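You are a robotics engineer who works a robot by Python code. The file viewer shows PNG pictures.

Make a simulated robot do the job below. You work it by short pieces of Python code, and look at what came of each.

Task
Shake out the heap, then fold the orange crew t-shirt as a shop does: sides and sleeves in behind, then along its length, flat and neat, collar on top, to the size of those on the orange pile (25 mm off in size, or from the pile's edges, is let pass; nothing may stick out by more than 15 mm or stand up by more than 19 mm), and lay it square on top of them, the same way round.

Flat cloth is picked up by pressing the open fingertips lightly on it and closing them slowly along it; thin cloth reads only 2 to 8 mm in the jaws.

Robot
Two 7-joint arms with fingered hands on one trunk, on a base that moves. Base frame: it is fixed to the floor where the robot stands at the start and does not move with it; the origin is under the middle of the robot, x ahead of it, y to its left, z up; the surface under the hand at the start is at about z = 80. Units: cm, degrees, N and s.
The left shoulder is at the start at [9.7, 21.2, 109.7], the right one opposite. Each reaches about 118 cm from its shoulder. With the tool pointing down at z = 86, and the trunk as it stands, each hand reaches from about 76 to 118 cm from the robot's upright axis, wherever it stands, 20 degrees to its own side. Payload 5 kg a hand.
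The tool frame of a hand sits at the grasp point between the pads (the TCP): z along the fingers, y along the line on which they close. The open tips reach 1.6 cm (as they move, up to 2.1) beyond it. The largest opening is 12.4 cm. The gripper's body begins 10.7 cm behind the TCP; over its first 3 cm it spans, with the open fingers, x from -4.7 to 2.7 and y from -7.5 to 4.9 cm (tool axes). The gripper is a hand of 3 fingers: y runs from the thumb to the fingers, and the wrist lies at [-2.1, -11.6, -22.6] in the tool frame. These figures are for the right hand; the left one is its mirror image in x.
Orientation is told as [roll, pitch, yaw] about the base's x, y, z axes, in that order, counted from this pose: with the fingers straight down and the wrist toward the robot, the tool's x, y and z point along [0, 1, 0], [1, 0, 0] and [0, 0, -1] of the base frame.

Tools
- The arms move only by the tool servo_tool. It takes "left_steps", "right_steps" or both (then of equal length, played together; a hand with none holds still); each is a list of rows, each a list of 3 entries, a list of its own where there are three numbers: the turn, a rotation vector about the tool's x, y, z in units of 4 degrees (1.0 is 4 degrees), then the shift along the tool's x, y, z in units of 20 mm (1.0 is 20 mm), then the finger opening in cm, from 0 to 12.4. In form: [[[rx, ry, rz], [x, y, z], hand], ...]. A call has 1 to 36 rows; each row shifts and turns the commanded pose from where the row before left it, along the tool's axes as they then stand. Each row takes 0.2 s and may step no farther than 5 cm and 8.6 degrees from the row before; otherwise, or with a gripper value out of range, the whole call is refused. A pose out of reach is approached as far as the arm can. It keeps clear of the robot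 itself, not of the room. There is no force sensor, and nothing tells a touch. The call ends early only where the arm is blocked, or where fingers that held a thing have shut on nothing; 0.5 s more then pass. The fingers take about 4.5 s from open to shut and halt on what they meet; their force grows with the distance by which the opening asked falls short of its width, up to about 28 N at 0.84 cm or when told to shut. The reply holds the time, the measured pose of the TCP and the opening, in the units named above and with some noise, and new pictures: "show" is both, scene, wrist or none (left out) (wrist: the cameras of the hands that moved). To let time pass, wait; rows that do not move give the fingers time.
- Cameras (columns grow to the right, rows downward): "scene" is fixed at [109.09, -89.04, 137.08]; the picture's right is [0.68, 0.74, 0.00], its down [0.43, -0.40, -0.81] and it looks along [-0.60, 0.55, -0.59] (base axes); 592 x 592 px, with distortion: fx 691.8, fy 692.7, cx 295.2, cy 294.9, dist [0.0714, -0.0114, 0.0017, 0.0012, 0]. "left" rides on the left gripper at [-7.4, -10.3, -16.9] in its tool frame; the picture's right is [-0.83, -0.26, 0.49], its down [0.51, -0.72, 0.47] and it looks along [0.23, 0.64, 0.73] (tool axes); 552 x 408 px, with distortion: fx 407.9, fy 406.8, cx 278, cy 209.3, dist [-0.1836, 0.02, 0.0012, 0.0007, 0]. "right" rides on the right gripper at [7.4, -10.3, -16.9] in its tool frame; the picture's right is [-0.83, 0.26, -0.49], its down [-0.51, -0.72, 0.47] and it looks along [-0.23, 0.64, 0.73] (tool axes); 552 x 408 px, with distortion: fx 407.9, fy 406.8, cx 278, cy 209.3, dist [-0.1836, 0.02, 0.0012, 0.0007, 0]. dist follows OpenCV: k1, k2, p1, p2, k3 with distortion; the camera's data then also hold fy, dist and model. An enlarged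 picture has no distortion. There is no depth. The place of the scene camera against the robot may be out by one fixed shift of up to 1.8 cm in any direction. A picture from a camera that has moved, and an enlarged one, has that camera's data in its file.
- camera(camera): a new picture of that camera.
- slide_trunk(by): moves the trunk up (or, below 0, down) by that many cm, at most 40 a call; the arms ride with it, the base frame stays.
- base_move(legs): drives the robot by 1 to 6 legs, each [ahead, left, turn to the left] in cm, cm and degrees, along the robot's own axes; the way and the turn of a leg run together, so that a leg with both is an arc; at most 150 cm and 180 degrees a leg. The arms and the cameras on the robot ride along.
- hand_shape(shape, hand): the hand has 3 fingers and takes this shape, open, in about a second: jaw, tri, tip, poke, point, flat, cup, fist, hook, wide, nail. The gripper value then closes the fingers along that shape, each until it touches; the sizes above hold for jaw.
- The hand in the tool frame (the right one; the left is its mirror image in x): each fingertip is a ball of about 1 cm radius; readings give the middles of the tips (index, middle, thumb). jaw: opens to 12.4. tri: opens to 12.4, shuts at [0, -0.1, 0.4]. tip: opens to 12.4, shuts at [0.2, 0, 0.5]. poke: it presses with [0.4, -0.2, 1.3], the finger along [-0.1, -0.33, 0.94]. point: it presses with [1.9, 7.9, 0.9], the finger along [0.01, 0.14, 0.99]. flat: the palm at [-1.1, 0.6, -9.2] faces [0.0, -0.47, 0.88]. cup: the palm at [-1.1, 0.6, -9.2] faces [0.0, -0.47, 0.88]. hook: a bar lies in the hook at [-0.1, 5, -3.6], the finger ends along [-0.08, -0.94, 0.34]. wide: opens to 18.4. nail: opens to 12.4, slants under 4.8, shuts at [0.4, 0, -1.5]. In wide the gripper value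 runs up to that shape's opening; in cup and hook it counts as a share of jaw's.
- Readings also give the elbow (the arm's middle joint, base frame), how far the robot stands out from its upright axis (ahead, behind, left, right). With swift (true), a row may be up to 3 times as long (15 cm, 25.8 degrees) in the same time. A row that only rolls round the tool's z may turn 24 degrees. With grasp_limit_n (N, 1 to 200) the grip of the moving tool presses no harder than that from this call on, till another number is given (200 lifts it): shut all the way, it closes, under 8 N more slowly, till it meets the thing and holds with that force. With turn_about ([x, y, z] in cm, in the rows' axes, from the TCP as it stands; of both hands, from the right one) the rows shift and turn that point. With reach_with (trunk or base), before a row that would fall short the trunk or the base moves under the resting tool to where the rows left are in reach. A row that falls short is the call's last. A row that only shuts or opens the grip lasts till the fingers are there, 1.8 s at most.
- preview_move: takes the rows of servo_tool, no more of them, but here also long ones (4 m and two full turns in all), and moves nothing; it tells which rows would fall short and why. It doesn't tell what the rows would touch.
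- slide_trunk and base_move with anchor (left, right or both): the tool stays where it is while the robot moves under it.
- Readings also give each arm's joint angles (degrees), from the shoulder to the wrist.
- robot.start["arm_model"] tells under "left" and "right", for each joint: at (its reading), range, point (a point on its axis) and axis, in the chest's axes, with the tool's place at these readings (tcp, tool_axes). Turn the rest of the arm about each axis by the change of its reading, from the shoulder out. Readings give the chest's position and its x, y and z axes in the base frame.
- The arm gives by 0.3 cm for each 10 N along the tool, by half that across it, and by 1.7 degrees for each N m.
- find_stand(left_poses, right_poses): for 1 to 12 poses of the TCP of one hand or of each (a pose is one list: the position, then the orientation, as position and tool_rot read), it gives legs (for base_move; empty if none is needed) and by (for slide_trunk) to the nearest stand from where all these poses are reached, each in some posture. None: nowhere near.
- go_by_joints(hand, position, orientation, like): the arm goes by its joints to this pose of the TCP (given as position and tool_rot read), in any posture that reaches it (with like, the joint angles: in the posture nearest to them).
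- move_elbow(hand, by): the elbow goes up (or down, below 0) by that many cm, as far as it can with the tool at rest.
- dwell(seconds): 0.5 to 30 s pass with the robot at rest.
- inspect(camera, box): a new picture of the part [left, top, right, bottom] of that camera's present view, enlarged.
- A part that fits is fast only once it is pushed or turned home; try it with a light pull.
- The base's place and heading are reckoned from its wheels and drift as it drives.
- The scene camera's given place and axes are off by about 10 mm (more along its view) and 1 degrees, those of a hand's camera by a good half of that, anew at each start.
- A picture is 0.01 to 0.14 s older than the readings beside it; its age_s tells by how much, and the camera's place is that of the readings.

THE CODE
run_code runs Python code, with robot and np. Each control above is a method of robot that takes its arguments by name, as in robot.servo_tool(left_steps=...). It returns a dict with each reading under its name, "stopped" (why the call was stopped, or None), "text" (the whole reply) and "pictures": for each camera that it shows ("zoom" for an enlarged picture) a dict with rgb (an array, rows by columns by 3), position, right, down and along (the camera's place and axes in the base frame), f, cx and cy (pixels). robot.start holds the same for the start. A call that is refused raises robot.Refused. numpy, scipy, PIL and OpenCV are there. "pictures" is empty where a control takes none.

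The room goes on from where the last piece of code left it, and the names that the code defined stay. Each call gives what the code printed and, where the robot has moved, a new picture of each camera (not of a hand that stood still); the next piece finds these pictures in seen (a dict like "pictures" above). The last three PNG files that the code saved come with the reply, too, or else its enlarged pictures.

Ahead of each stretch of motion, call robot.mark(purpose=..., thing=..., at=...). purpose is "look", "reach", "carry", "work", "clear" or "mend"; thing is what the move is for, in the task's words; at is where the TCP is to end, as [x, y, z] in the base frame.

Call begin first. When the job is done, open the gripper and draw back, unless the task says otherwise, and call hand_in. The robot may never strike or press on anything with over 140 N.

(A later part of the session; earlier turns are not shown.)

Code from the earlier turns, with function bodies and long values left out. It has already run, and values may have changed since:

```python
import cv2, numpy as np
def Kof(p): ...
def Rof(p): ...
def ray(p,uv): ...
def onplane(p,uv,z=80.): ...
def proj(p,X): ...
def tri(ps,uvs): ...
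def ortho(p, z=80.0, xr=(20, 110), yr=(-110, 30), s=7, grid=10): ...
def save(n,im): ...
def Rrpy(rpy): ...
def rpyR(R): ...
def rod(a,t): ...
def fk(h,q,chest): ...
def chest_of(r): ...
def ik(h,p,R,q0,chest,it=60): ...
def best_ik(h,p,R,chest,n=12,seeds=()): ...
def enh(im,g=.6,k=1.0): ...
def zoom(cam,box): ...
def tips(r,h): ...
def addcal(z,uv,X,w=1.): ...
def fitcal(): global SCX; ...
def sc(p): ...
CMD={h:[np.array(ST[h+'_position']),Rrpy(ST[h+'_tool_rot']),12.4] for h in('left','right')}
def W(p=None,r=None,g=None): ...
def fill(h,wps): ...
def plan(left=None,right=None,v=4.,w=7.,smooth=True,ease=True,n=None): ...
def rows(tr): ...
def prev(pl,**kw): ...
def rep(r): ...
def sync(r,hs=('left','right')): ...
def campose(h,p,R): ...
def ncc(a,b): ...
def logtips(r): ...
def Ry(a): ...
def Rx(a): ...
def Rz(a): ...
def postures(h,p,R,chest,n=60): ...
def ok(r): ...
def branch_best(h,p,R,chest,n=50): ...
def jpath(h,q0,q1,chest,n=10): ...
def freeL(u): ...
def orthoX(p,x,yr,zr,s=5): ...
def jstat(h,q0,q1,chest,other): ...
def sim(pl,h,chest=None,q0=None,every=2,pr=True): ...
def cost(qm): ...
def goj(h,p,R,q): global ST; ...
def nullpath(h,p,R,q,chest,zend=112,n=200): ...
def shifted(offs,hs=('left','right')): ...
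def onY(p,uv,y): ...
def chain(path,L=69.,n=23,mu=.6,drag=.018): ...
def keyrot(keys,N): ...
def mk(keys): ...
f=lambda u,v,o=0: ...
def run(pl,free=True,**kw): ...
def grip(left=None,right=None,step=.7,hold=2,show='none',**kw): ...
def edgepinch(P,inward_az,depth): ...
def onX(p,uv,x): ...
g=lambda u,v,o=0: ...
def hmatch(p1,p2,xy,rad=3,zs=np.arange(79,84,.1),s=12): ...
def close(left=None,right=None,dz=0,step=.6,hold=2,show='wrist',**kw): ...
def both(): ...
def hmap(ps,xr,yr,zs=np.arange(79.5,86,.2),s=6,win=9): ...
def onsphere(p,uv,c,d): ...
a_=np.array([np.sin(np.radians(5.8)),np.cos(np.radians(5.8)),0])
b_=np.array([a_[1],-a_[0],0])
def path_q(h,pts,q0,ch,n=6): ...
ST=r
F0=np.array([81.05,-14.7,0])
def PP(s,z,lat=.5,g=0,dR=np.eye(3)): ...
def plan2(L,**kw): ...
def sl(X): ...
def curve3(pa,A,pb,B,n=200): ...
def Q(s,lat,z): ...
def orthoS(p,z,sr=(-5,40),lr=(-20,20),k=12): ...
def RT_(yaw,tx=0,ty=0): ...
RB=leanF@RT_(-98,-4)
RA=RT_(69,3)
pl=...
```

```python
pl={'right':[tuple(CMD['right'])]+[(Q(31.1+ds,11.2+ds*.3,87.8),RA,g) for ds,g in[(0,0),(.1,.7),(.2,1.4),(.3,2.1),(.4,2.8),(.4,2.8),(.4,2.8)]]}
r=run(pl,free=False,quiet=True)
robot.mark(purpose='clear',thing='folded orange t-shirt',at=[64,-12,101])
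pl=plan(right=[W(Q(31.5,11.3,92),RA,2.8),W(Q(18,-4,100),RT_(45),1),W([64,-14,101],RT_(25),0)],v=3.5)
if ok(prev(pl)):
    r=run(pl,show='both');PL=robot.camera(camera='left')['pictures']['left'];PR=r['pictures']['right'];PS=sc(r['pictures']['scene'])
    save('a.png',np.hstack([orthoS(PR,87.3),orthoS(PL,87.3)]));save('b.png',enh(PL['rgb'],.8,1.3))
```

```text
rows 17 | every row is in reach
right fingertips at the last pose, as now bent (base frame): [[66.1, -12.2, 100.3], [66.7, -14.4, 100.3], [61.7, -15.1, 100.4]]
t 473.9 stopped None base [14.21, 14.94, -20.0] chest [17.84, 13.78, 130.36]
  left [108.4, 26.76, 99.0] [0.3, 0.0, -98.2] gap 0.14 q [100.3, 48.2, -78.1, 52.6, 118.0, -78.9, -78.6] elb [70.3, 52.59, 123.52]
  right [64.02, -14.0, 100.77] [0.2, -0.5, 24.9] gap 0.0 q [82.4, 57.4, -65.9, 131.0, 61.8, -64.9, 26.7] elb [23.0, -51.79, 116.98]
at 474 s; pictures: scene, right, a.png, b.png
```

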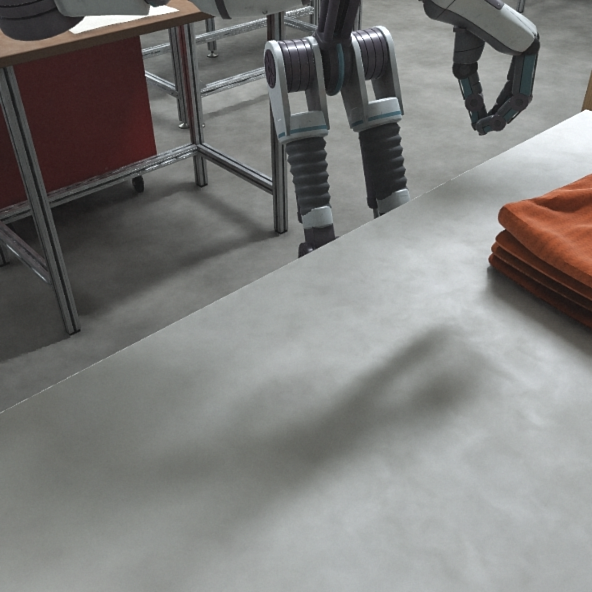

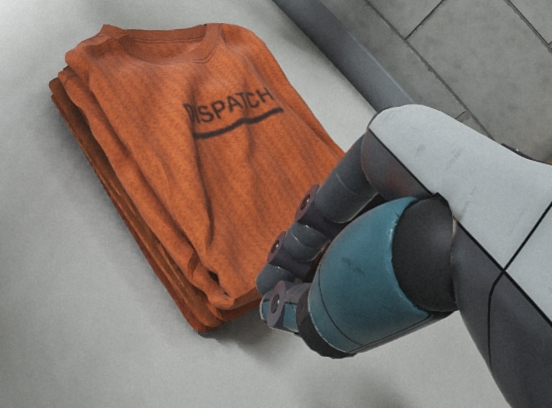

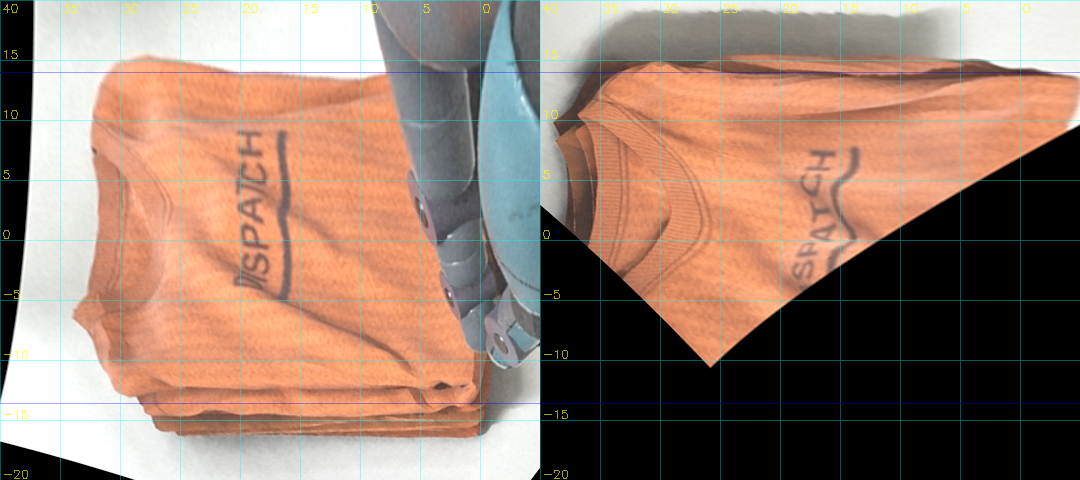

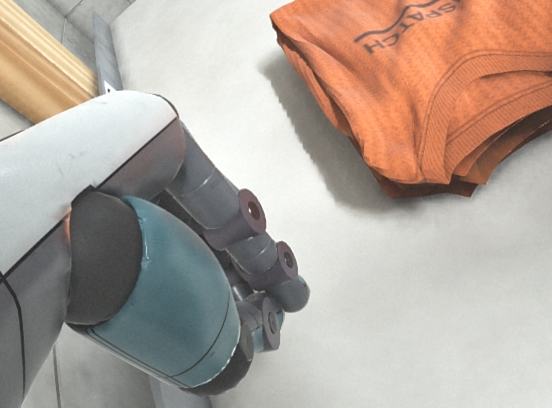

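```python
def tiles(cam,P,sr=(-3,38),lr=(-16,17),w=138,h=102,ov=14):
    S,L=np.meshgrid(np.linspace(*sr,30),np.linspace(*lr,30));X=F0+S.ravel()[:,None]*a_+L.ravel()[:,None]*b_+[0,0,87.5]
    uv=proj(P,X);uv=uv[(uv[:,0]>0)&(uv[:,0]<552)&(uv[:,1]>0)&(uv[:,1]<408)];T=[]
    x0,y0=np.maximum(uv.min(0)-5,0);x1,y1=np.minimum(uv.max(0)+5,[552,408])
    for y in np.arange(y0,y1,h-ov):
        for x in np.arange(x0,x1,w-ov):
            xx=min(x,552-w);yy=min(y,408-h)
            if ((uv[:,0]>xx)&(uv[:,0]<xx+w)&(uv[:,1]>yy)&(uv[:,1]<yy+h)).sum()>3:T.append(zoom(cam,[xx,yy,xx+w,yy+h]))
    for t in T:
        im=t['rgb'].astype(np.float32);g=np.log(im[...,0]*.7+im[...,1]*.3+8);t['g']=cv2.GaussianBlur(g,(0,0),1.2)-cv2.GaussianBlur(g,(0,0),14)
        t['m']=((im[...,0]>1.35*im[...,2])).astype(np.float32)
    return T
def samp(T,X,shape):
    out=np.zeros(shape,np.float32);wt=np.zeros(shape,np.float32)
    for t in T:
        uv=proj(t,X).astype(np.float32);u=uv[:,0].reshape(shape);v=uv[:,1].reshape(shape);H,Wd=t['g'].shape
        w=np.clip(np.minimum(np.minimum(u,Wd-1-u),np.minimum(v,H-1-v))/20,0,1)
        if w.max()<=0:continue
        w=w*cv2.remap(t['m'],u,v,cv2.INTER_LINEAR);out+=w*cv2.remap(t['g'],u,v,cv2.INTER_LINEAR);wt+=w
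    return out/np.maximum(wt,1e-6),(wt>.05).astype(np.float32)
KK=8;SR=(-3,38);LR=(-16,17)
Lg,Sg=np.meshgrid(LR[1]-(np.arange(int((LR[1]-LR[0])*KK))+.5)/KK,SR[1]-(np.arange(int((SR[1]-SR[0])*KK))+.5)/KK,indexing='ij')
XG=F0+Sg.ravel()[:,None]*a_+Lg.ravel()[:,None]*b_
def stack(T,zs):
    out=[]
    for z in zs:
        A,m=samp(T,XG+[0,0,z],Sg.shape);A=np.clip(A,-.12,.12);A=cv2.GaussianBlur(A,(0,0),.9)-cv2.GaussianBlur(A,(0,0),3.5);out.append((A*m,m))
    return out
def volume(SA,SB,sh=(0,0),win=5):
    B=lambda a:cv2.GaussianBlur(a,(0,0),win);M=np.float32([[1,0,sh[0]],[0,1,sh[1]]]);V=[]
    for (A,ma),(C,mc) in zip(SA,SB):
        if sh!=(0,0):C=cv2.warpAffine(C,M,C.shape[::-1]);mc=cv2.warpAffine(mc,M,C.shape[::-1])
        m=ma*mc;V.append(B(A*C)/np.sqrt(B(A*A)*B(C*C)+1e-12)*(B(m)>.7))
    return np.array(V)
def showZ(Z,c,thr=.3,lo=85.5,hi=90.5):
    im=cv2.applyColorMap(np.clip((Z-lo)/(hi-lo)*255,0,255).astype(np.uint8),cv2.COLORMAP_JET)[...,::-1].copy();im[c<thr]=0
    im=cv2.resize(im,None,fx=2.4,fy=2.4,interpolation=cv2.INTER_NEAREST)
    for s in np.arange(1,36,3):
        for l in np.arange(-12,14,3):
            i=int((LR[1]-l)*KK);j=int((SR[1]-s)*KK)
            if c[i,j]>thr:cv2.putText(im,'%.1f'%(Z[i,j]-80),(int(j*2.4)-12,int(i*2.4)+4),0,.42,(255,255,255),2);cv2.putText(im,'%.1f'%(Z[i,j]-80),(int(j*2.4)-12,int(i*2.4)+4),0,.42,(0,0,0),1)
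    for s in range(0,40,5):cv2.putText(im,str(s),(int((SR[1]-s)*KK*2.4)-5,12),0,.45,(255,255,255),1)
    for l in range(-15,16,5):cv2.putText(im,str(l),(2,int((LR[1]-l)*KK*2.4)+4),0,.45,(255,255,255),1)
    return im
zs_=np.arange(85.3,91,.1)
TR=tiles('right',PR);TL=tiles('left',PL);print(len(TR),len(TL))
SA=stack(TR,zs_);SB=stack(TL,zs_)
d=np.array(PL['position'])-np.array(PR['position']);e=np.array([-(d@a_),-(d@b_)]);e/=np.linalg.norm(e);pn=np.array([-e[1],e[0]])
best=[]
for k in np.arange(-8,9,1.):
    V=volume(SA,SB,tuple(k*pn+1e-6));c=V.max(0);best.append((float(np.mean(np.sort(c.ravel())[-15000:])),k))
print(np.round(best,3).tolist())
k=max(best)[1];V=volume(SA,SB,tuple(k*pn+1e-6));save('a.png',showZ(zs_[V.argmax(0)],V.max(0),.45))
```

```text
14 9
[[0.589, -8.0], [0.597, -7.0], [0.597, -6.0], [0.61, -5.0], [0.62, -4.0], [0.618, -3.0], [0.628, -2.0], [0.625, -1.0], [0.609, 0.0], [0.613, 1.0], [0.613, 2.0], [0.599, 3.0], [0.595, 4.0], [0.587, 5.0], [0.585, 6.0], [0.582, 7.0], [0.573, 8.0]]
at 474 s; pictures: a.png
```

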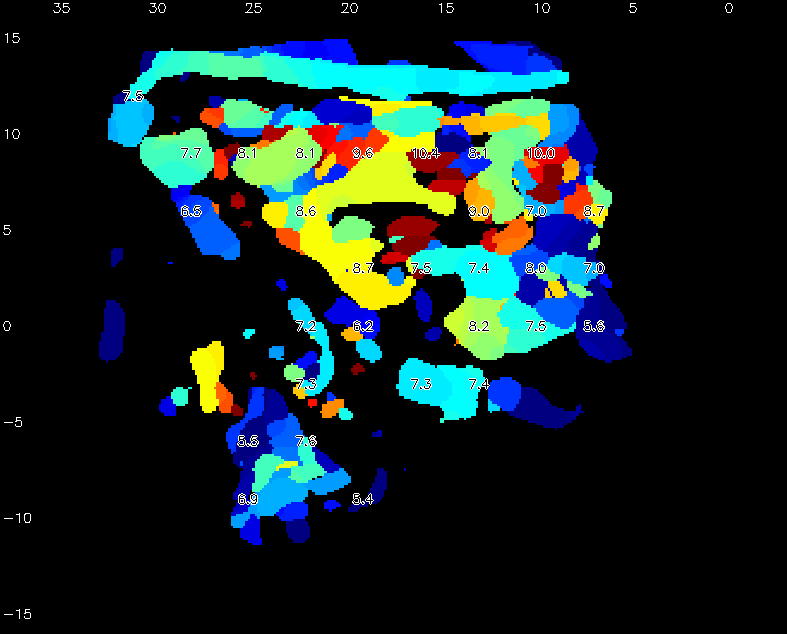

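```python
mk=np.zeros((408,552),np.uint8);cv2.fillPoly(mk,[np.array([(0,130),(100,85),(170,90),(190,115),(270,190),(305,248),(316,295),(302,345),(262,360),(222,395),(60,408),(0,408)])],1)
S,L=np.meshgrid(np.linspace(0,35,12),np.linspace(-13,14,10));XS=F0+S.ravel()[:,None]*a_+L.ravel()[:,None]*b_+[0,0,87.5]
def vis(p,R):
    c=campose('left',np.array(p,float),R);uv=proj(c,XS);i=(uv[:,0]>3)&(uv[:,0]<549)&(uv[:,1]>3)&(uv[:,1]<405)
    v=i.copy();v[i]=mk[uv[i,1].astype(int),uv[i,0].astype(int)]==0
    d=XS.mean(0)-np.array(c['position']);return v.mean(),np.linalg.norm(d),np.degrees(np.arccos(-d[2]/np.linalg.norm(d)))
res=[]
for x in range(84,112,3):
  for y in range(0,30,3):
    for z in(100,104,108,112):
      for yaw in(-110,-95,-80,-65):
        v,dist,ang=vis([x,y,z],RT_(yaw));res.append((round(v,2),round(dist),round(ang),x,y,z,yaw))
res.sort(key=lambda t:(-t[0],t[1]))
for t in res[:25]:print(t)
print([t for t in res if t[5]<=104][:12])
```

```text
(np.float64(1.0), 54, 47, 102, 27, 108, -110)
(np.float64(1.0), 57, 44, 102, 27, 112, -110)
(np.float64(0.99), 50, 48, 102, 24, 104, -110)
(np.float64(0.99), 52, 50, 102, 27, 104, -110)
(np.float64(0.99), 53, 45, 102, 24, 108, -110)
(np.float64(0.99), 55, 41, 96, 27, 112, -95)
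(np.float64(0.99), 55, 42, 102, 24, 112, -110)
(np.float64(0.99), 55, 48, 105, 27, 108, -110)
(np.float64(0.99), 58, 45, 105, 27, 112, -110)
(np.float64(0.99), 59, 46, 108, 27, 112, -110)
(np.float64(0.98), 50, 41, 96, 24, 108, -95)
(np.float64(0.98), 52, 44, 96, 27, 108, -95)
(np.float64(0.98), 52, 44, 99, 27, 108, -95)
(np.float64(0.98), 53, 38, 96, 24, 112, -95)
(np.float64(0.98), 53, 46, 105, 24, 108, -110)
(np.float64(0.98), 54, 40, 102, 21, 112, -110)
(np.float64(0.98), 55, 41, 99, 27, 112, -95)
(np.float64(0.98), 56, 43, 105, 24, 112, -110)
(np.float64(0.98), 56, 49, 108, 27, 108, -110)
(np.float64(0.98), 60, 47, 111, 27, 112, -110)
(np.float64(0.97), 48, 46, 102, 21, 104, -110)
(np.float64(0.97), 51, 42, 102, 21, 108, -110)
(np.float64(0.97), 52, 37, 87, 27, 112, -65)
(np.float64(0.97), 53, 39, 93, 27, 112, -80)
(np.float64(0.97), 57, 44, 108, 24, 112, -110)
[(np.float64(0.99), 50, 48, 102, 24, 104, -110), (np.float64(0.99), 52, 50, 102, 27, 104, -110), (np.float64(0.97), 48, 46, 102, 21, 104, -110), (np.float64(0.96), 51, 49, 105, 24, 104, -110), (np.float64(0.96), 53, 51, 105, 27, 104, -110), (np.float64(0.95), 49, 47, 96, 27, 104, -95), (np.float64(0.94), 49, 47, 105, 21, 104, -110), (np.float64(0.93), 46, 43, 102, 18, 104, -110), (np.float64(0.93), 47, 45, 96, 24, 104, -95), (np.float64(0.93), 47, 51, 102, 24, 100, -110), (np.float64(0.93), 49, 48, 99, 27, 104, -95), (np.float64(0.92), 45, 42, 90, 24, 104, -80)]
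at 474 s; pictures: none, as the robot has not moved
```

```python
robot.mark(purpose='look',thing='top of the folded orange t-shirt (measure its flatness)',at=[92,23,105])
RV=RT_(-100)
pl=plan(left=[W([102,23,105],RV,0)],v=3)
if ok(prev(pl)):
    r=run(pl,quiet=True);P1=robot.camera(camera='left')['pictures']['left'];T1=tiles('left',P1)
    pl=plan(left=[W([92,23,105],RT_(-97),0)],v=3)
    if ok(prev(pl)):
        r=run(pl,quiet=True);P2=robot.camera(camera='left')['pictures']['left'];T2=tiles('left',P2)
def hm(T1,T2,P1,P2,win=5,ks=np.arange(-2,2.1,.5)):
    SA=stack(T1,zs_);SB=stack(T2,zs_)
    d=np.array(P2['position'])-np.array(P1['position']);e=np.array([-(d@a_),-(d@b_)]);e/=np.linalg.norm(e);pn=np.array([-e[1],e[0]]);best=[]
    for k in ks:
        V=volume(SA,SB,tuple(k*pn+1e-6),win);c=V.max(0);best.append((float(np.mean(np.sort(c.ravel())[-30000:])),k))
    print(np.round(best,3).tolist());k=max(best)[1];V=volume(SA,SB,tuple(k*pn+1e-6),win)
    return zs_[V.argmax(0)],V.max(0)
zs_=np.arange(84,92,.1)
Z,c=hm(T1,T2,P1,P2);save('a.png',showZ(Z,c,.4));save('b.png',np.hstack([enh(P1['rgb'],.8,1.3),enh(P2['rgb'],.8,1.3)]))
```

```text
rows 4 | every row is in reach
left fingertips at the last pose, as now bent (base frame): [[100.9, 22.9, 104.5], [103.6, 22.0, 104.4], [102.6, 23.4, 105.2]]
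rows 4 | every row is in reach
left fingertips at the last pose, as now bent (base frame): [[90.8, 22.5, 104.5], [93.7, 22.2, 104.4], [92.6, 23.8, 105.1]]
[[0.773, -2.0], [0.836, -1.5], [0.883, -1.0], [0.943, -0.5], [0.969, 0.0], [0.947, 0.5], [0.89, 1.0], [0.838, 1.5], [0.777, 2.0]]
at 477 s; pictures: scene, left, a.png, b.png
```

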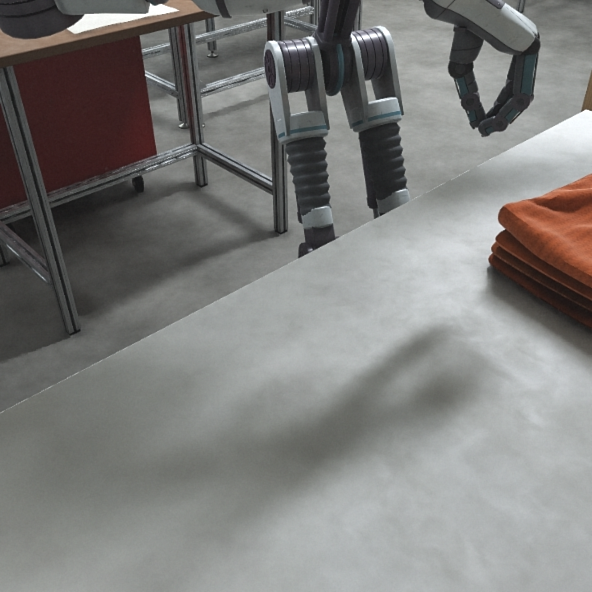

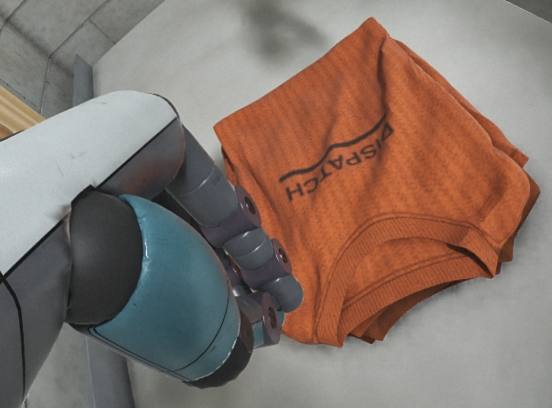

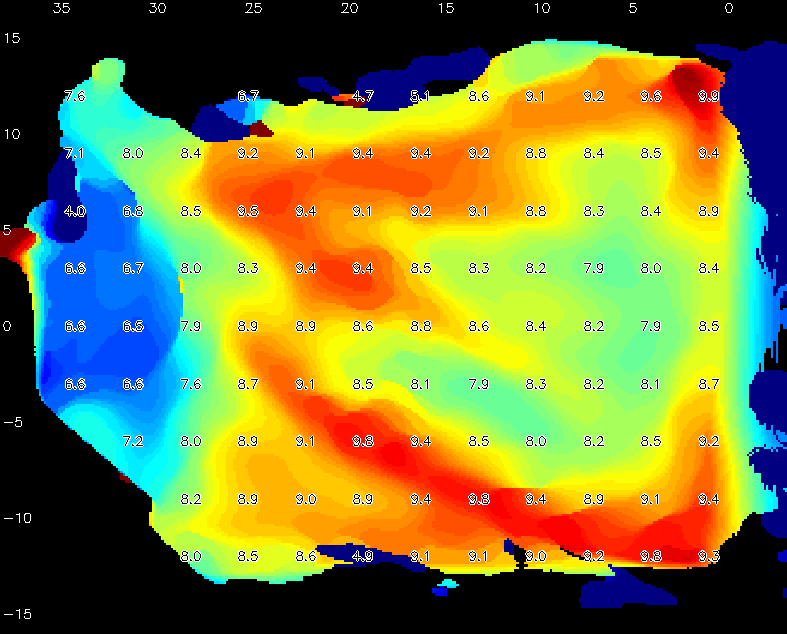

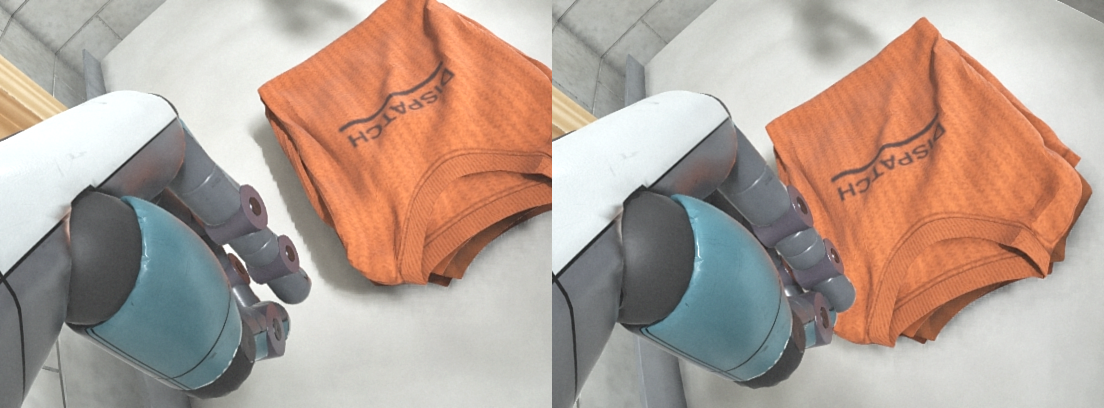

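```python
zs0=sc(zoom('scene',[470,160,592,330]));Z0,c0=Z,c
RLd=RT_(-92);RRd=RT_(70)
robot.mark(purpose='work',thing='fold corners of the orange t-shirt (press them flat)',at=list(Q(2.4,11.4,88).round(1)))
pl=plan(left=[W(Q(6,11,95),RLd,0),W(Q(2.4,11.4,91.8),RLd,0)],right=[W(Q(2.6,-12,95),RRd,0),W(Q(3.2,-11,91.3),RRd,0)],v=3.6)
sim(pl,'left',chest_of(ST),every=30);sim(pl,'right',chest_of(ST),every=30)
if ok(prev(pl)):
    r=run(pl,quiet=True)
    pl=plan(left=[W(Q(2.4,11.4,88.0),RLd,0)],right=[W(Q(3.2,-11,87.6),RRd,0)],v=1.2)
    for h in pl:pl[h]=pl[h]+[pl[h][-1]]*3
    r=run(pl,free=False,show='both');print(sl(tips(r,'left')),sl(tips(r,'right')))
    save('a.png',np.hstack([enh(zs0['rgb'],.6,1.3),enh(zoom('scene',[470,160,592,330])['rgb'],.6,1.3)]))
```

```text
0 [ 92.  23. 105.] [102.  65. -79.  93. 115. -69. -54.] e 0.0 elb [ 63.  64. 126.]
12 [ 93. -13.  92.] [ 98.  28. -86.  73.  99. -52. -34.] e 0.0 elb [ 74.  36. 120.]
0 [ 64. -14. 101.] [ 83.  58. -67. 131.  62. -65.  27.] e 0.0 elb [ 23. -52. 117.]
12 [ 70. -10.  91.] [ 83.  45. -72. 107.  90. -62. -36.] e 0.0 elb [ 32. -47. 113.]
rows 12 | every row is in reach
left fingertips at the last pose, as now bent (base frame): [[92.0, -13.7, 91.4], [94.3, -13.9, 91.3], [93.3, -13.1, 91.9]]
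right fingertips at the last pose, as now bent (base frame): [[69.7, -9.4, 90.8], [72.1, -10.4, 90.8], [70.3, -10.9, 91.3]]
t 481.4 stopped None base [14.21, 14.94, -20.0] chest [17.7, 13.82, 130.38]
  left [92.63, -13.45, 88.27] [0.3, -0.5, -91.8] gap 0.0 q [95.2, 27.5, -85.7, 71.5, 98.3, -49.9, -36.3] elb [73.21, 36.09, 117.38]
  right [70.31, -10.46, 87.85] [0.0, 0.2, 69.9] gap 0.0 q [80.2, 44.0, -72.9, 105.7, 88.7, -59.9, -37.6] elb [31.69, -46.59, 111.32]
[[ 2.  10.7 87.8]
 [ 2.1 13.  87.7]
 [ 2.7 11.8 88.2]] [[  3.4 -11.7  87.6]
 [  3.6  -9.2  87.4]
 [  3.7 -10.4  88.1]]
at 481 s; pictures: scene, right, left, a.png
```

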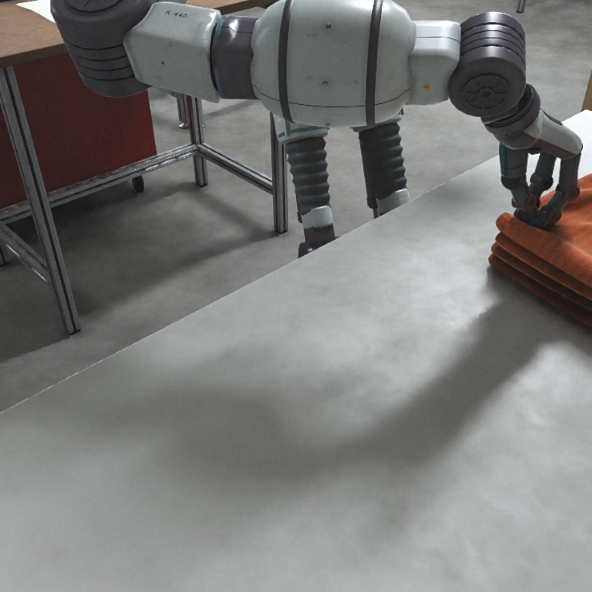

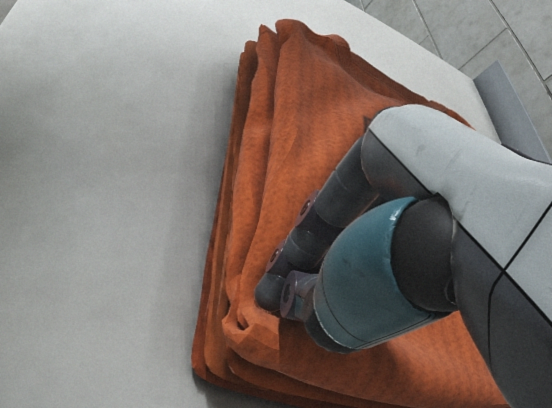

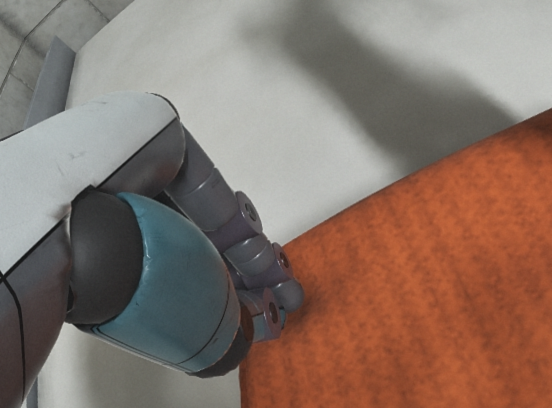

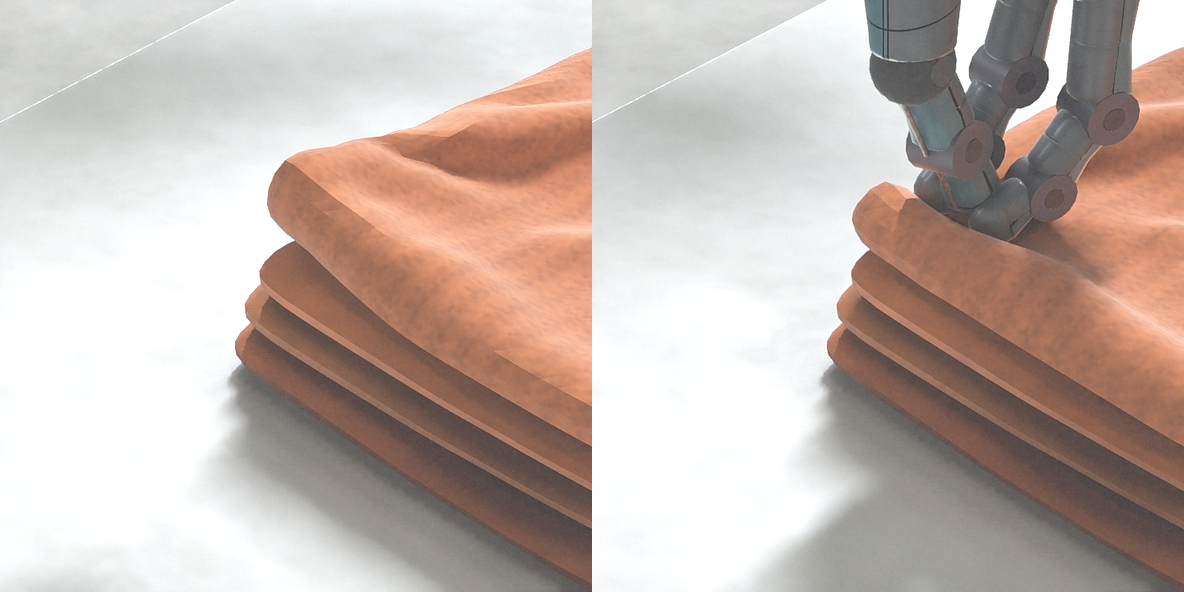

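```python
pl=plan(left=[W(Q(2.1,12.1,87.95),RLd,0)],right=[W(Q(2.5,-11.4,87.55),RRd,0)],v=.3)
for h in pl:pl[h]=pl[h]+[pl[h][-1]]*3
r=run(pl,free=False,quiet=True)
pl=plan(left=[W(Q(2.1,12.1,92.5),RLd,0)],right=[W(Q(2.5,-11.4,92.5),RRd,0)],v=1.6)
for h in pl:pl[h]=pl[h]+[pl[h][-1]]*2
r=run(pl,show='both')
save('a.png',np.hstack([enh(zs0['rgb'],.6,1.3),enh(zoom('scene',[470,160,592,330])['rgb'],.6,1.3)]))
```

```text
t 484.6 stopped None base [14.21, 14.94, -20.0] chest [17.84, 13.77, 130.32]
  left [93.26, -13.84, 92.45] [0.1, -0.4, -91.9] gap 0.0 q [98.1, 27.5, -85.1, 71.9, 99.4, -52.5, -35.1] elb [73.71, 35.9, 119.5]
  right [69.96, -11.14, 92.56] [-0.1, 0.1, 69.9] gap 0.0 q [82.5, 45.6, -70.6, 108.5, 90.8, -63.0, -35.6] elb [31.31, -47.59, 113.1]
at 485 s; pictures: scene, right, left, a.png
```

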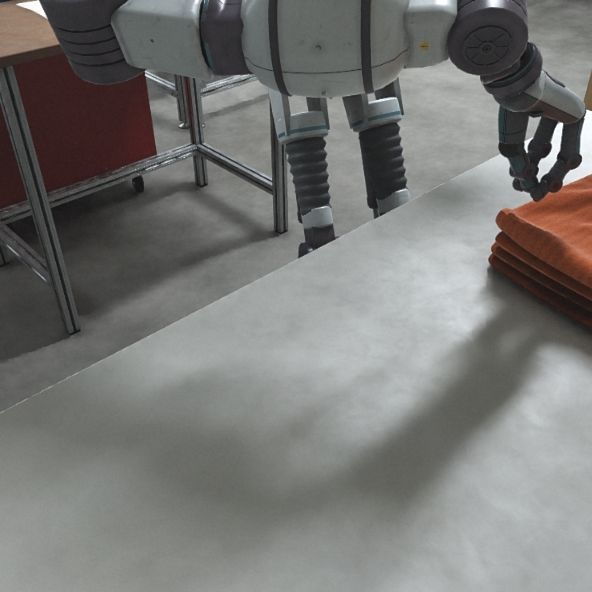

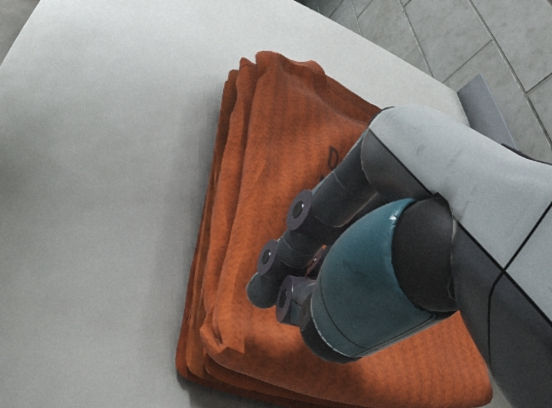

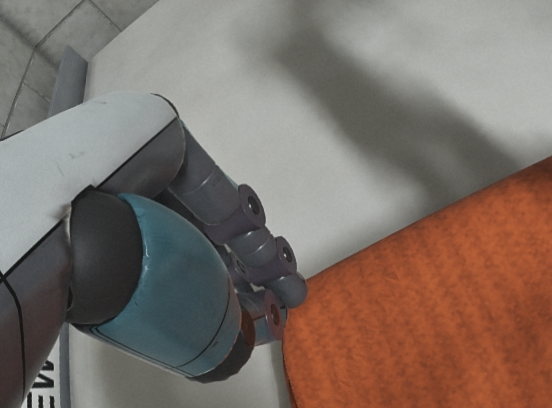

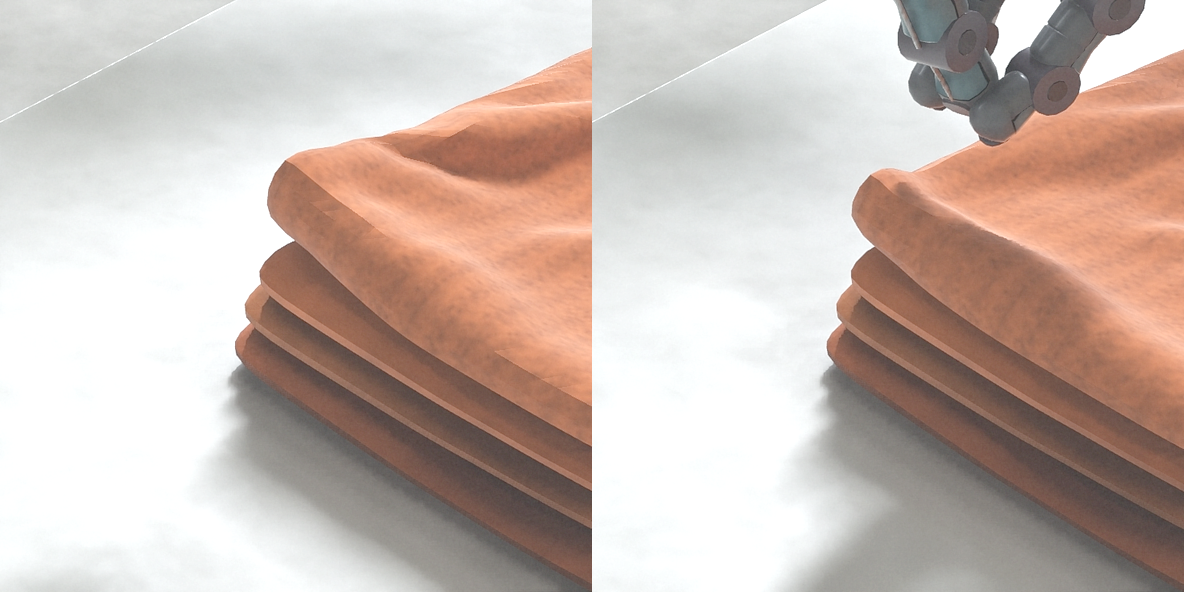

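```python
robot.mark(purpose='work',thing='top of the folded orange t-shirt (smooth it flat)',at=list(Q(18,-12.7,88.8).round(1)))
pl=plan(right=[W(Q(11.5,-4,93),RT_(58),6),W(Q(13.3,-3.2,89.0),RT_(58),6)],left=[W(Q(12,16,96),RT_(-96),2.5),W(Q(19,16,96),RT_(-96),3.5)],v=2.6)
if ok(prev(pl)):
    r=run(pl,free=False,quiet=True)
    pl=plan(right=[W(Q(15.8,-8,89.0),RT_(68),6),W(Q(17.8,-12.6,88.8),RT_(82),6),W(Q(18.2,-14.2,92),RT_(82),6)],v=1.4,w=5)
    if ok(prev(pl)):
        r=run(pl,free=False,quiet=True)
        robot.mark(purpose='work',thing='top of the folded orange t-shirt (smooth it flat)',at=list(Q(20,13,89.1).round(1)))
        pl=plan(right=[W(Q(10,-20,98),RT_(55),6),W([57,-16,102],RT_(25),6)],left=[W(Q(19.8,1,94),RT_(-96),3.5),W(Q(19.8,-0.6,89.45),RT_(-96),3.5)],v=3)
        if ok(prev(pl)):
            r=run(pl,free=False,show='both')
            save('a.png',orthoS(r['pictures']['right'],87.3))
```

```text
rows 10 | every row is in reach
left fingertips at the last pose, as now bent (base frame): [[97.8, 2.2, 95.5], [100.5, 1.8, 95.5], [99.2, 2.8, 96.0]]
right fingertips at the last pose, as now bent (base frame): [[78.3, -0.6, 88.7], [81.1, -1.3, 88.5], [79.7, -0.9, 89.3]]
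rows 12 | every row is in reach
right fingertips at the last pose, as now bent (base frame): [[68.5, 8.8, 91.5], [70.7, 8.5, 91.5], [68.2, 0.8, 91.6]]
rows 13 | every row is in reach
left fingertips at the last pose, as now bent (base frame): [[81.3, 2.5, 88.9], [83.8, 2.2, 88.9], [82.8, 7.8, 89.0]]
right fingertips at the last pose, as now bent (base frame): [[60.2, -13.7, 101.4], [61.2, -15.8, 101.4], [53.3, -17.8, 101.5]]
t 492.9 stopped None base [14.21, 14.94, -20.0] chest [17.88, 13.75, 130.24]
  left [82.46, 5.04, 89.48] [0.3, 0.1, -96.0] gap 3.38 q [92.8, 52.5, -85.9, 102.1, 96.1, -49.2, -34.5] elb [67.69, 56.1, 119.29]
  right [57.06, -16.1, 101.96] [0.3, -0.2, 25.2] gap 5.9 q [81.9, 67.3, -65.0, 139.0, 65.1, -62.3, 26.3] elb [15.7, -53.7, 120.1]
at 493 s; pictures: scene, right, left, a.png
```

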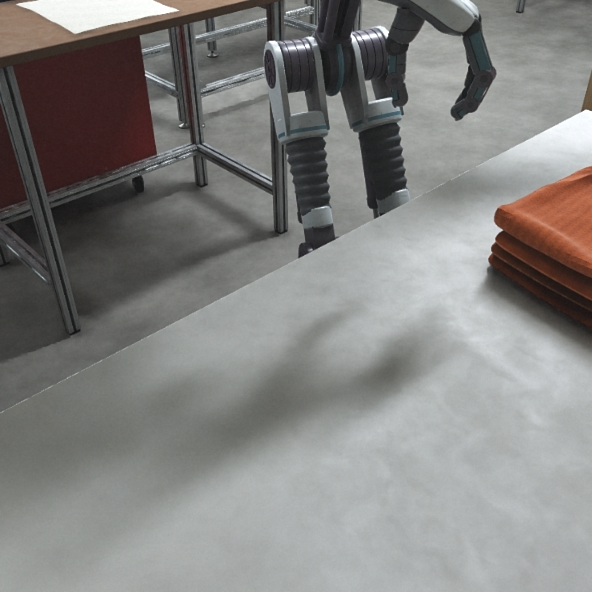

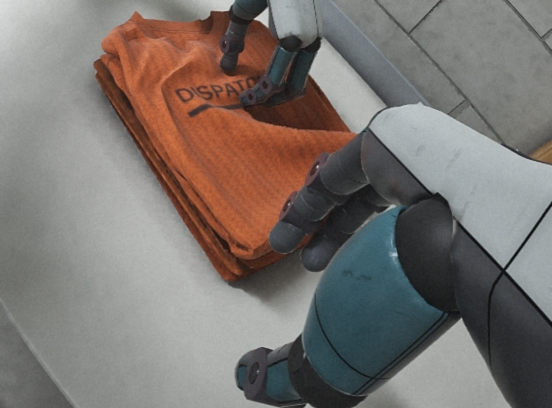

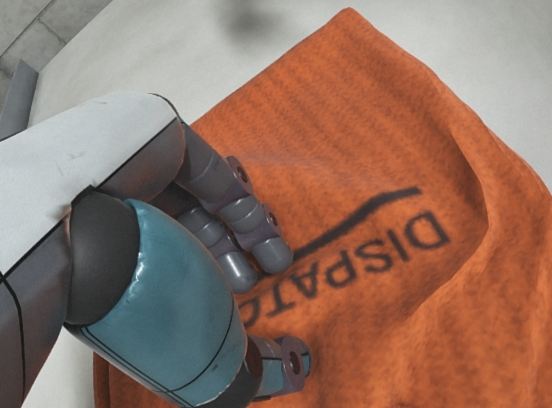

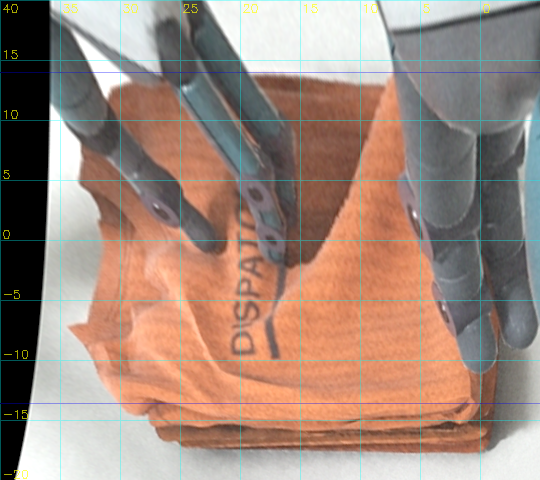

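```python
PL0=r['pictures']['left'];zr0=zoom('right',[80,0,330,290])
pl=plan(left=[W(Q(19.6,1.4,89.4),RT_(-96),3.5)],v=.7)
for h in pl:pl[h]=pl[h]+[pl[h][-1]]
r=run(pl,free=False,show='wrist');PL=r['pictures']['left'];zr1=zoom('right',[80,0,330,290])
save('a.png',np.hstack([orthoS(PL0,87.8),orthoS(PL,87.8)]));save('b.png',np.hstack([enh(zr0['rgb'],.75,1.4),enh(zr1['rgb'],.75,1.4)]))
```

```text
t 494.0 stopped None base [14.21, 14.94, -20.0] chest [17.85, 13.78, 130.35]
  left [84.43, 4.68, 89.41] [0.3, 0.1, -96.0] gap 3.38 q [93.1, 51.1, -86.0, 98.5, 98.2, -49.7, -37.2] elb [68.29, 55.1, 119.41]
  right [57.05, -16.05, 101.92] [0.3, -0.1, 25.3] gap 5.9 q [81.7, 67.2, -65.2, 139.0, 64.9, -62.3, 26.4] elb [15.69, -53.6, 120.2]
at 494 s; pictures: scene, left, a.png, b.png
```

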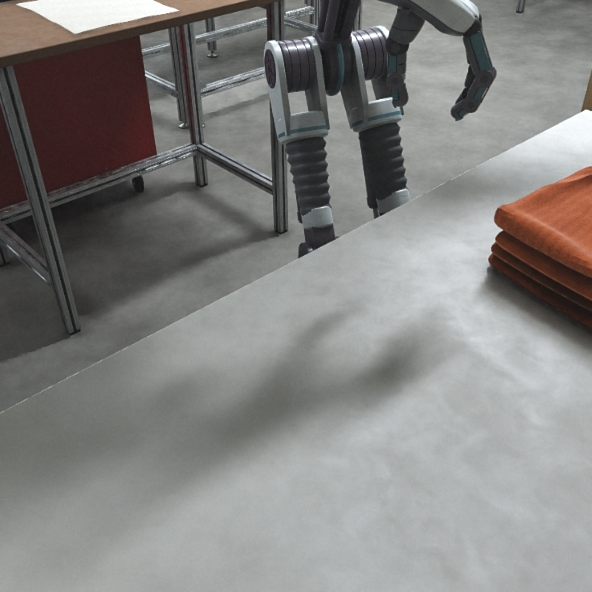

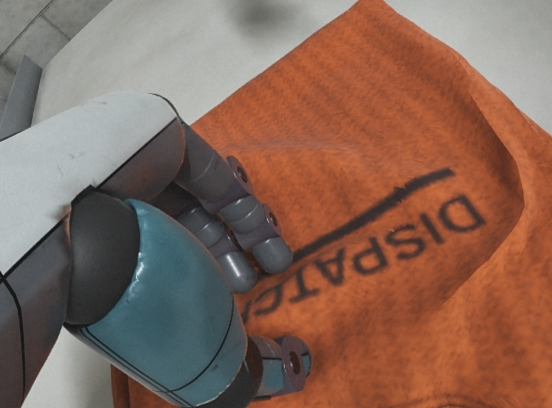

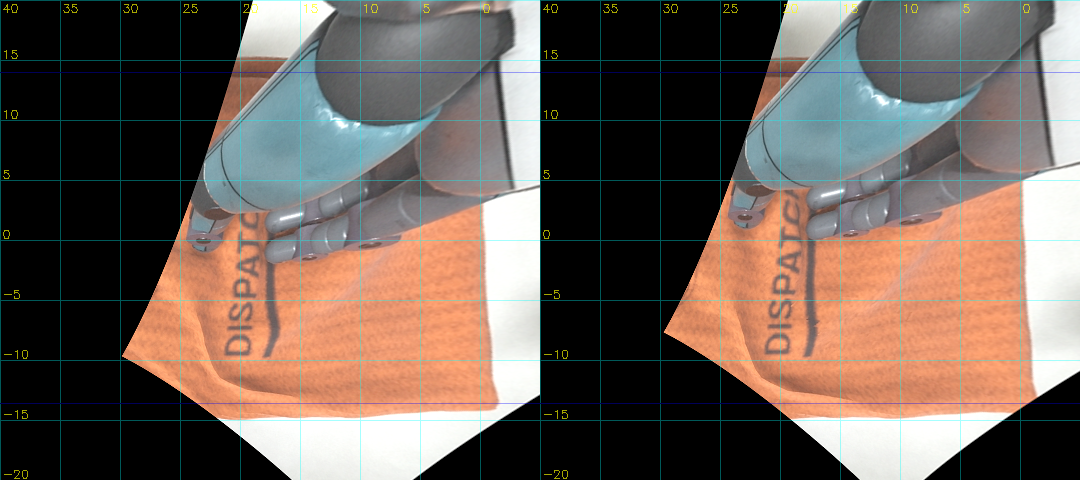

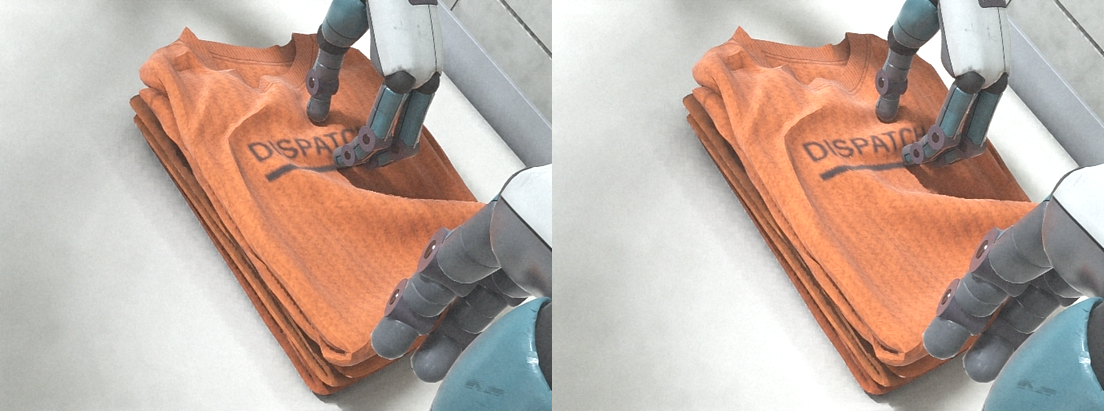

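```python
PL0=PL;zr0=zr1
pl=plan(left=[W(Q(19.6,1.4,88.9),RT_(-96),3.5)],v=.5)
for h in pl:pl[h]=pl[h]+[pl[h][-1]]
r=run(pl,free=False,quiet=True);print(r['left_position'][2])
pl=plan(left=[W(Q(18.4,2.8,88.9),RT_(-96),3.5)],v=.6)
for h in pl:pl[h]=pl[h]+[pl[h][-1]]
r=run(pl,free=False,show='wrist');PL=r['pictures']['left'];zr1=zoom('right',[80,0,330,290])
save('a.png',np.hstack([orthoS(PL0,87.8),orthoS(PL,87.8)]));save('b.png',np.hstack([enh(zr0['rgb'],.75,1.4),enh(zr1['rgb'],.75,1.4)]))
```

```text
88.93
t 495.6 stopped None base [14.21, 14.94, -20.0] chest [17.85, 13.79, 130.35]
  left [85.71, 3.38, 88.89] [0.3, 0.1, -96.0] gap 3.38 q [92.8, 48.9, -85.5, 95.5, 98.4, -50.2, -38.1] elb [68.9, 53.49, 118.8]
  right [57.04, -16.03, 101.92] [0.3, -0.1, 25.3] gap 5.9 q [81.7, 67.2, -65.2, 139.0, 64.9, -62.3, 26.4] elb [15.69, -53.6, 120.2]
at 496 s; pictures: scene, left, a.png, b.png
```

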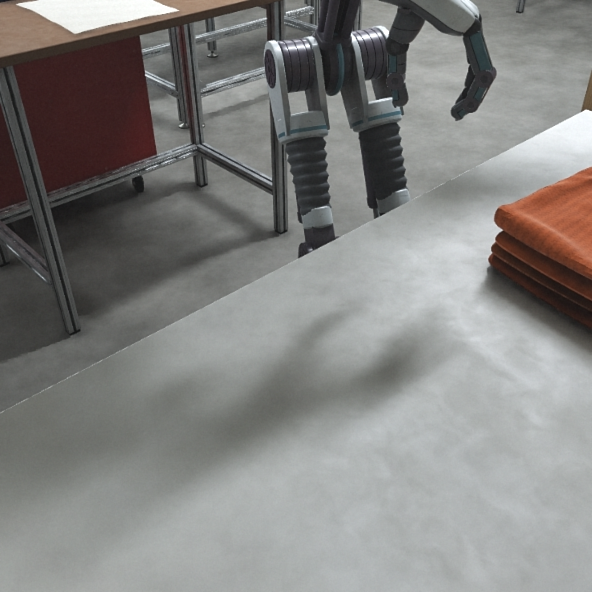

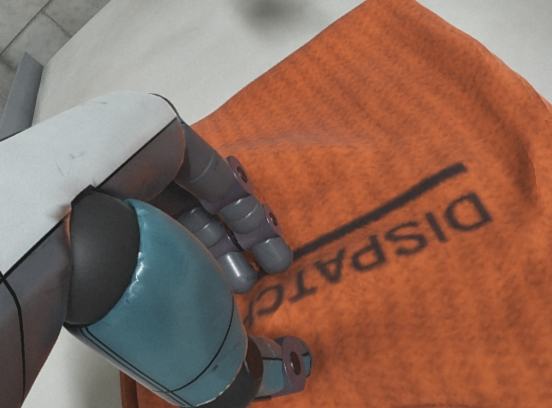

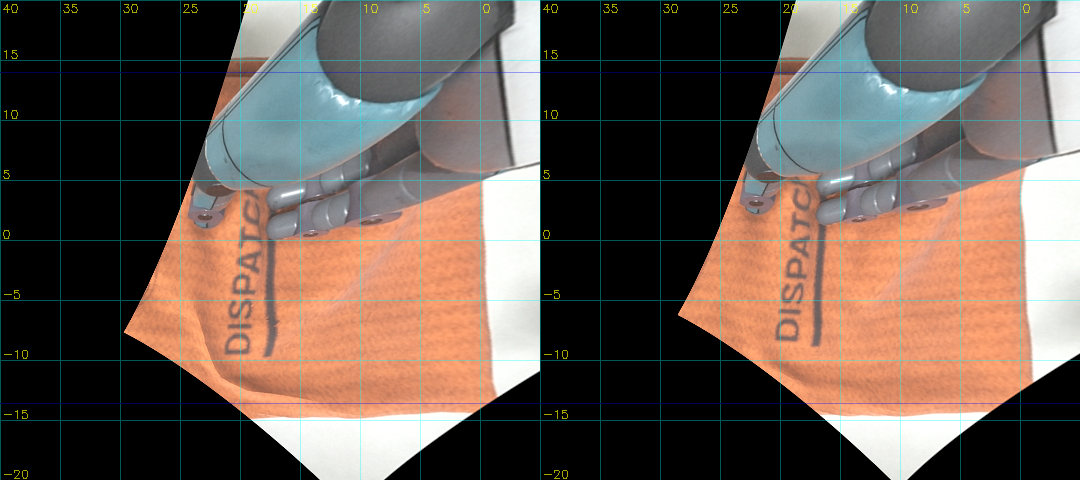

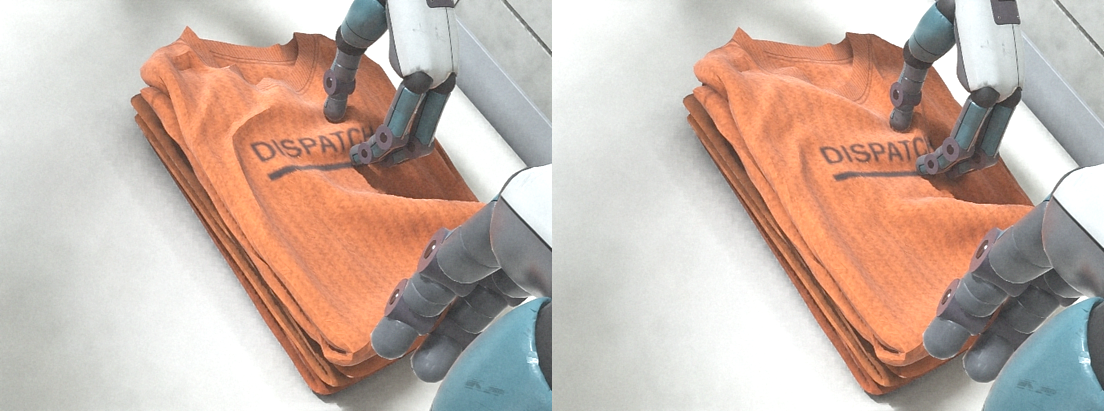

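```python
PL0=PL;zr0=zr1
pl=plan(left=[W(Q(18.2,4.2,88.9),RT_(-96),3.5)],v=.6)
for h in pl:pl[h]=pl[h]+[pl[h][-1]]
r=run(pl,free=False,show='wrist');PL=r['pictures']['left'];zr1=zoom('right',[80,0,330,290])
save('a.png',np.hstack([orthoS(PL0,87.8),orthoS(PL,87.8)]));save('b.png',np.hstack([enh(zr0['rgb'],.75,1.4),enh(zr1['rgb'],.75,1.4)]))
```

```text
t 496.7 stopped None base [14.21, 14.93, -20.0] chest [17.85, 13.77, 130.35]
  left [87.09, 2.96, 88.94] [0.3, 0.1, -96.0] gap 3.38 q [92.7, 47.7, -84.8, 93.1, 99.3, -51.0, -39.7] elb [69.32, 52.61, 118.61]
  right [57.04, -16.05, 101.91] [0.3, -0.1, 25.3] gap 5.9 q [81.7, 67.2, -65.2, 139.0, 64.9, -62.3, 26.4] elb [15.69, -53.6, 120.2]
at 497 s; pictures: scene, left, a.png, b.png
```

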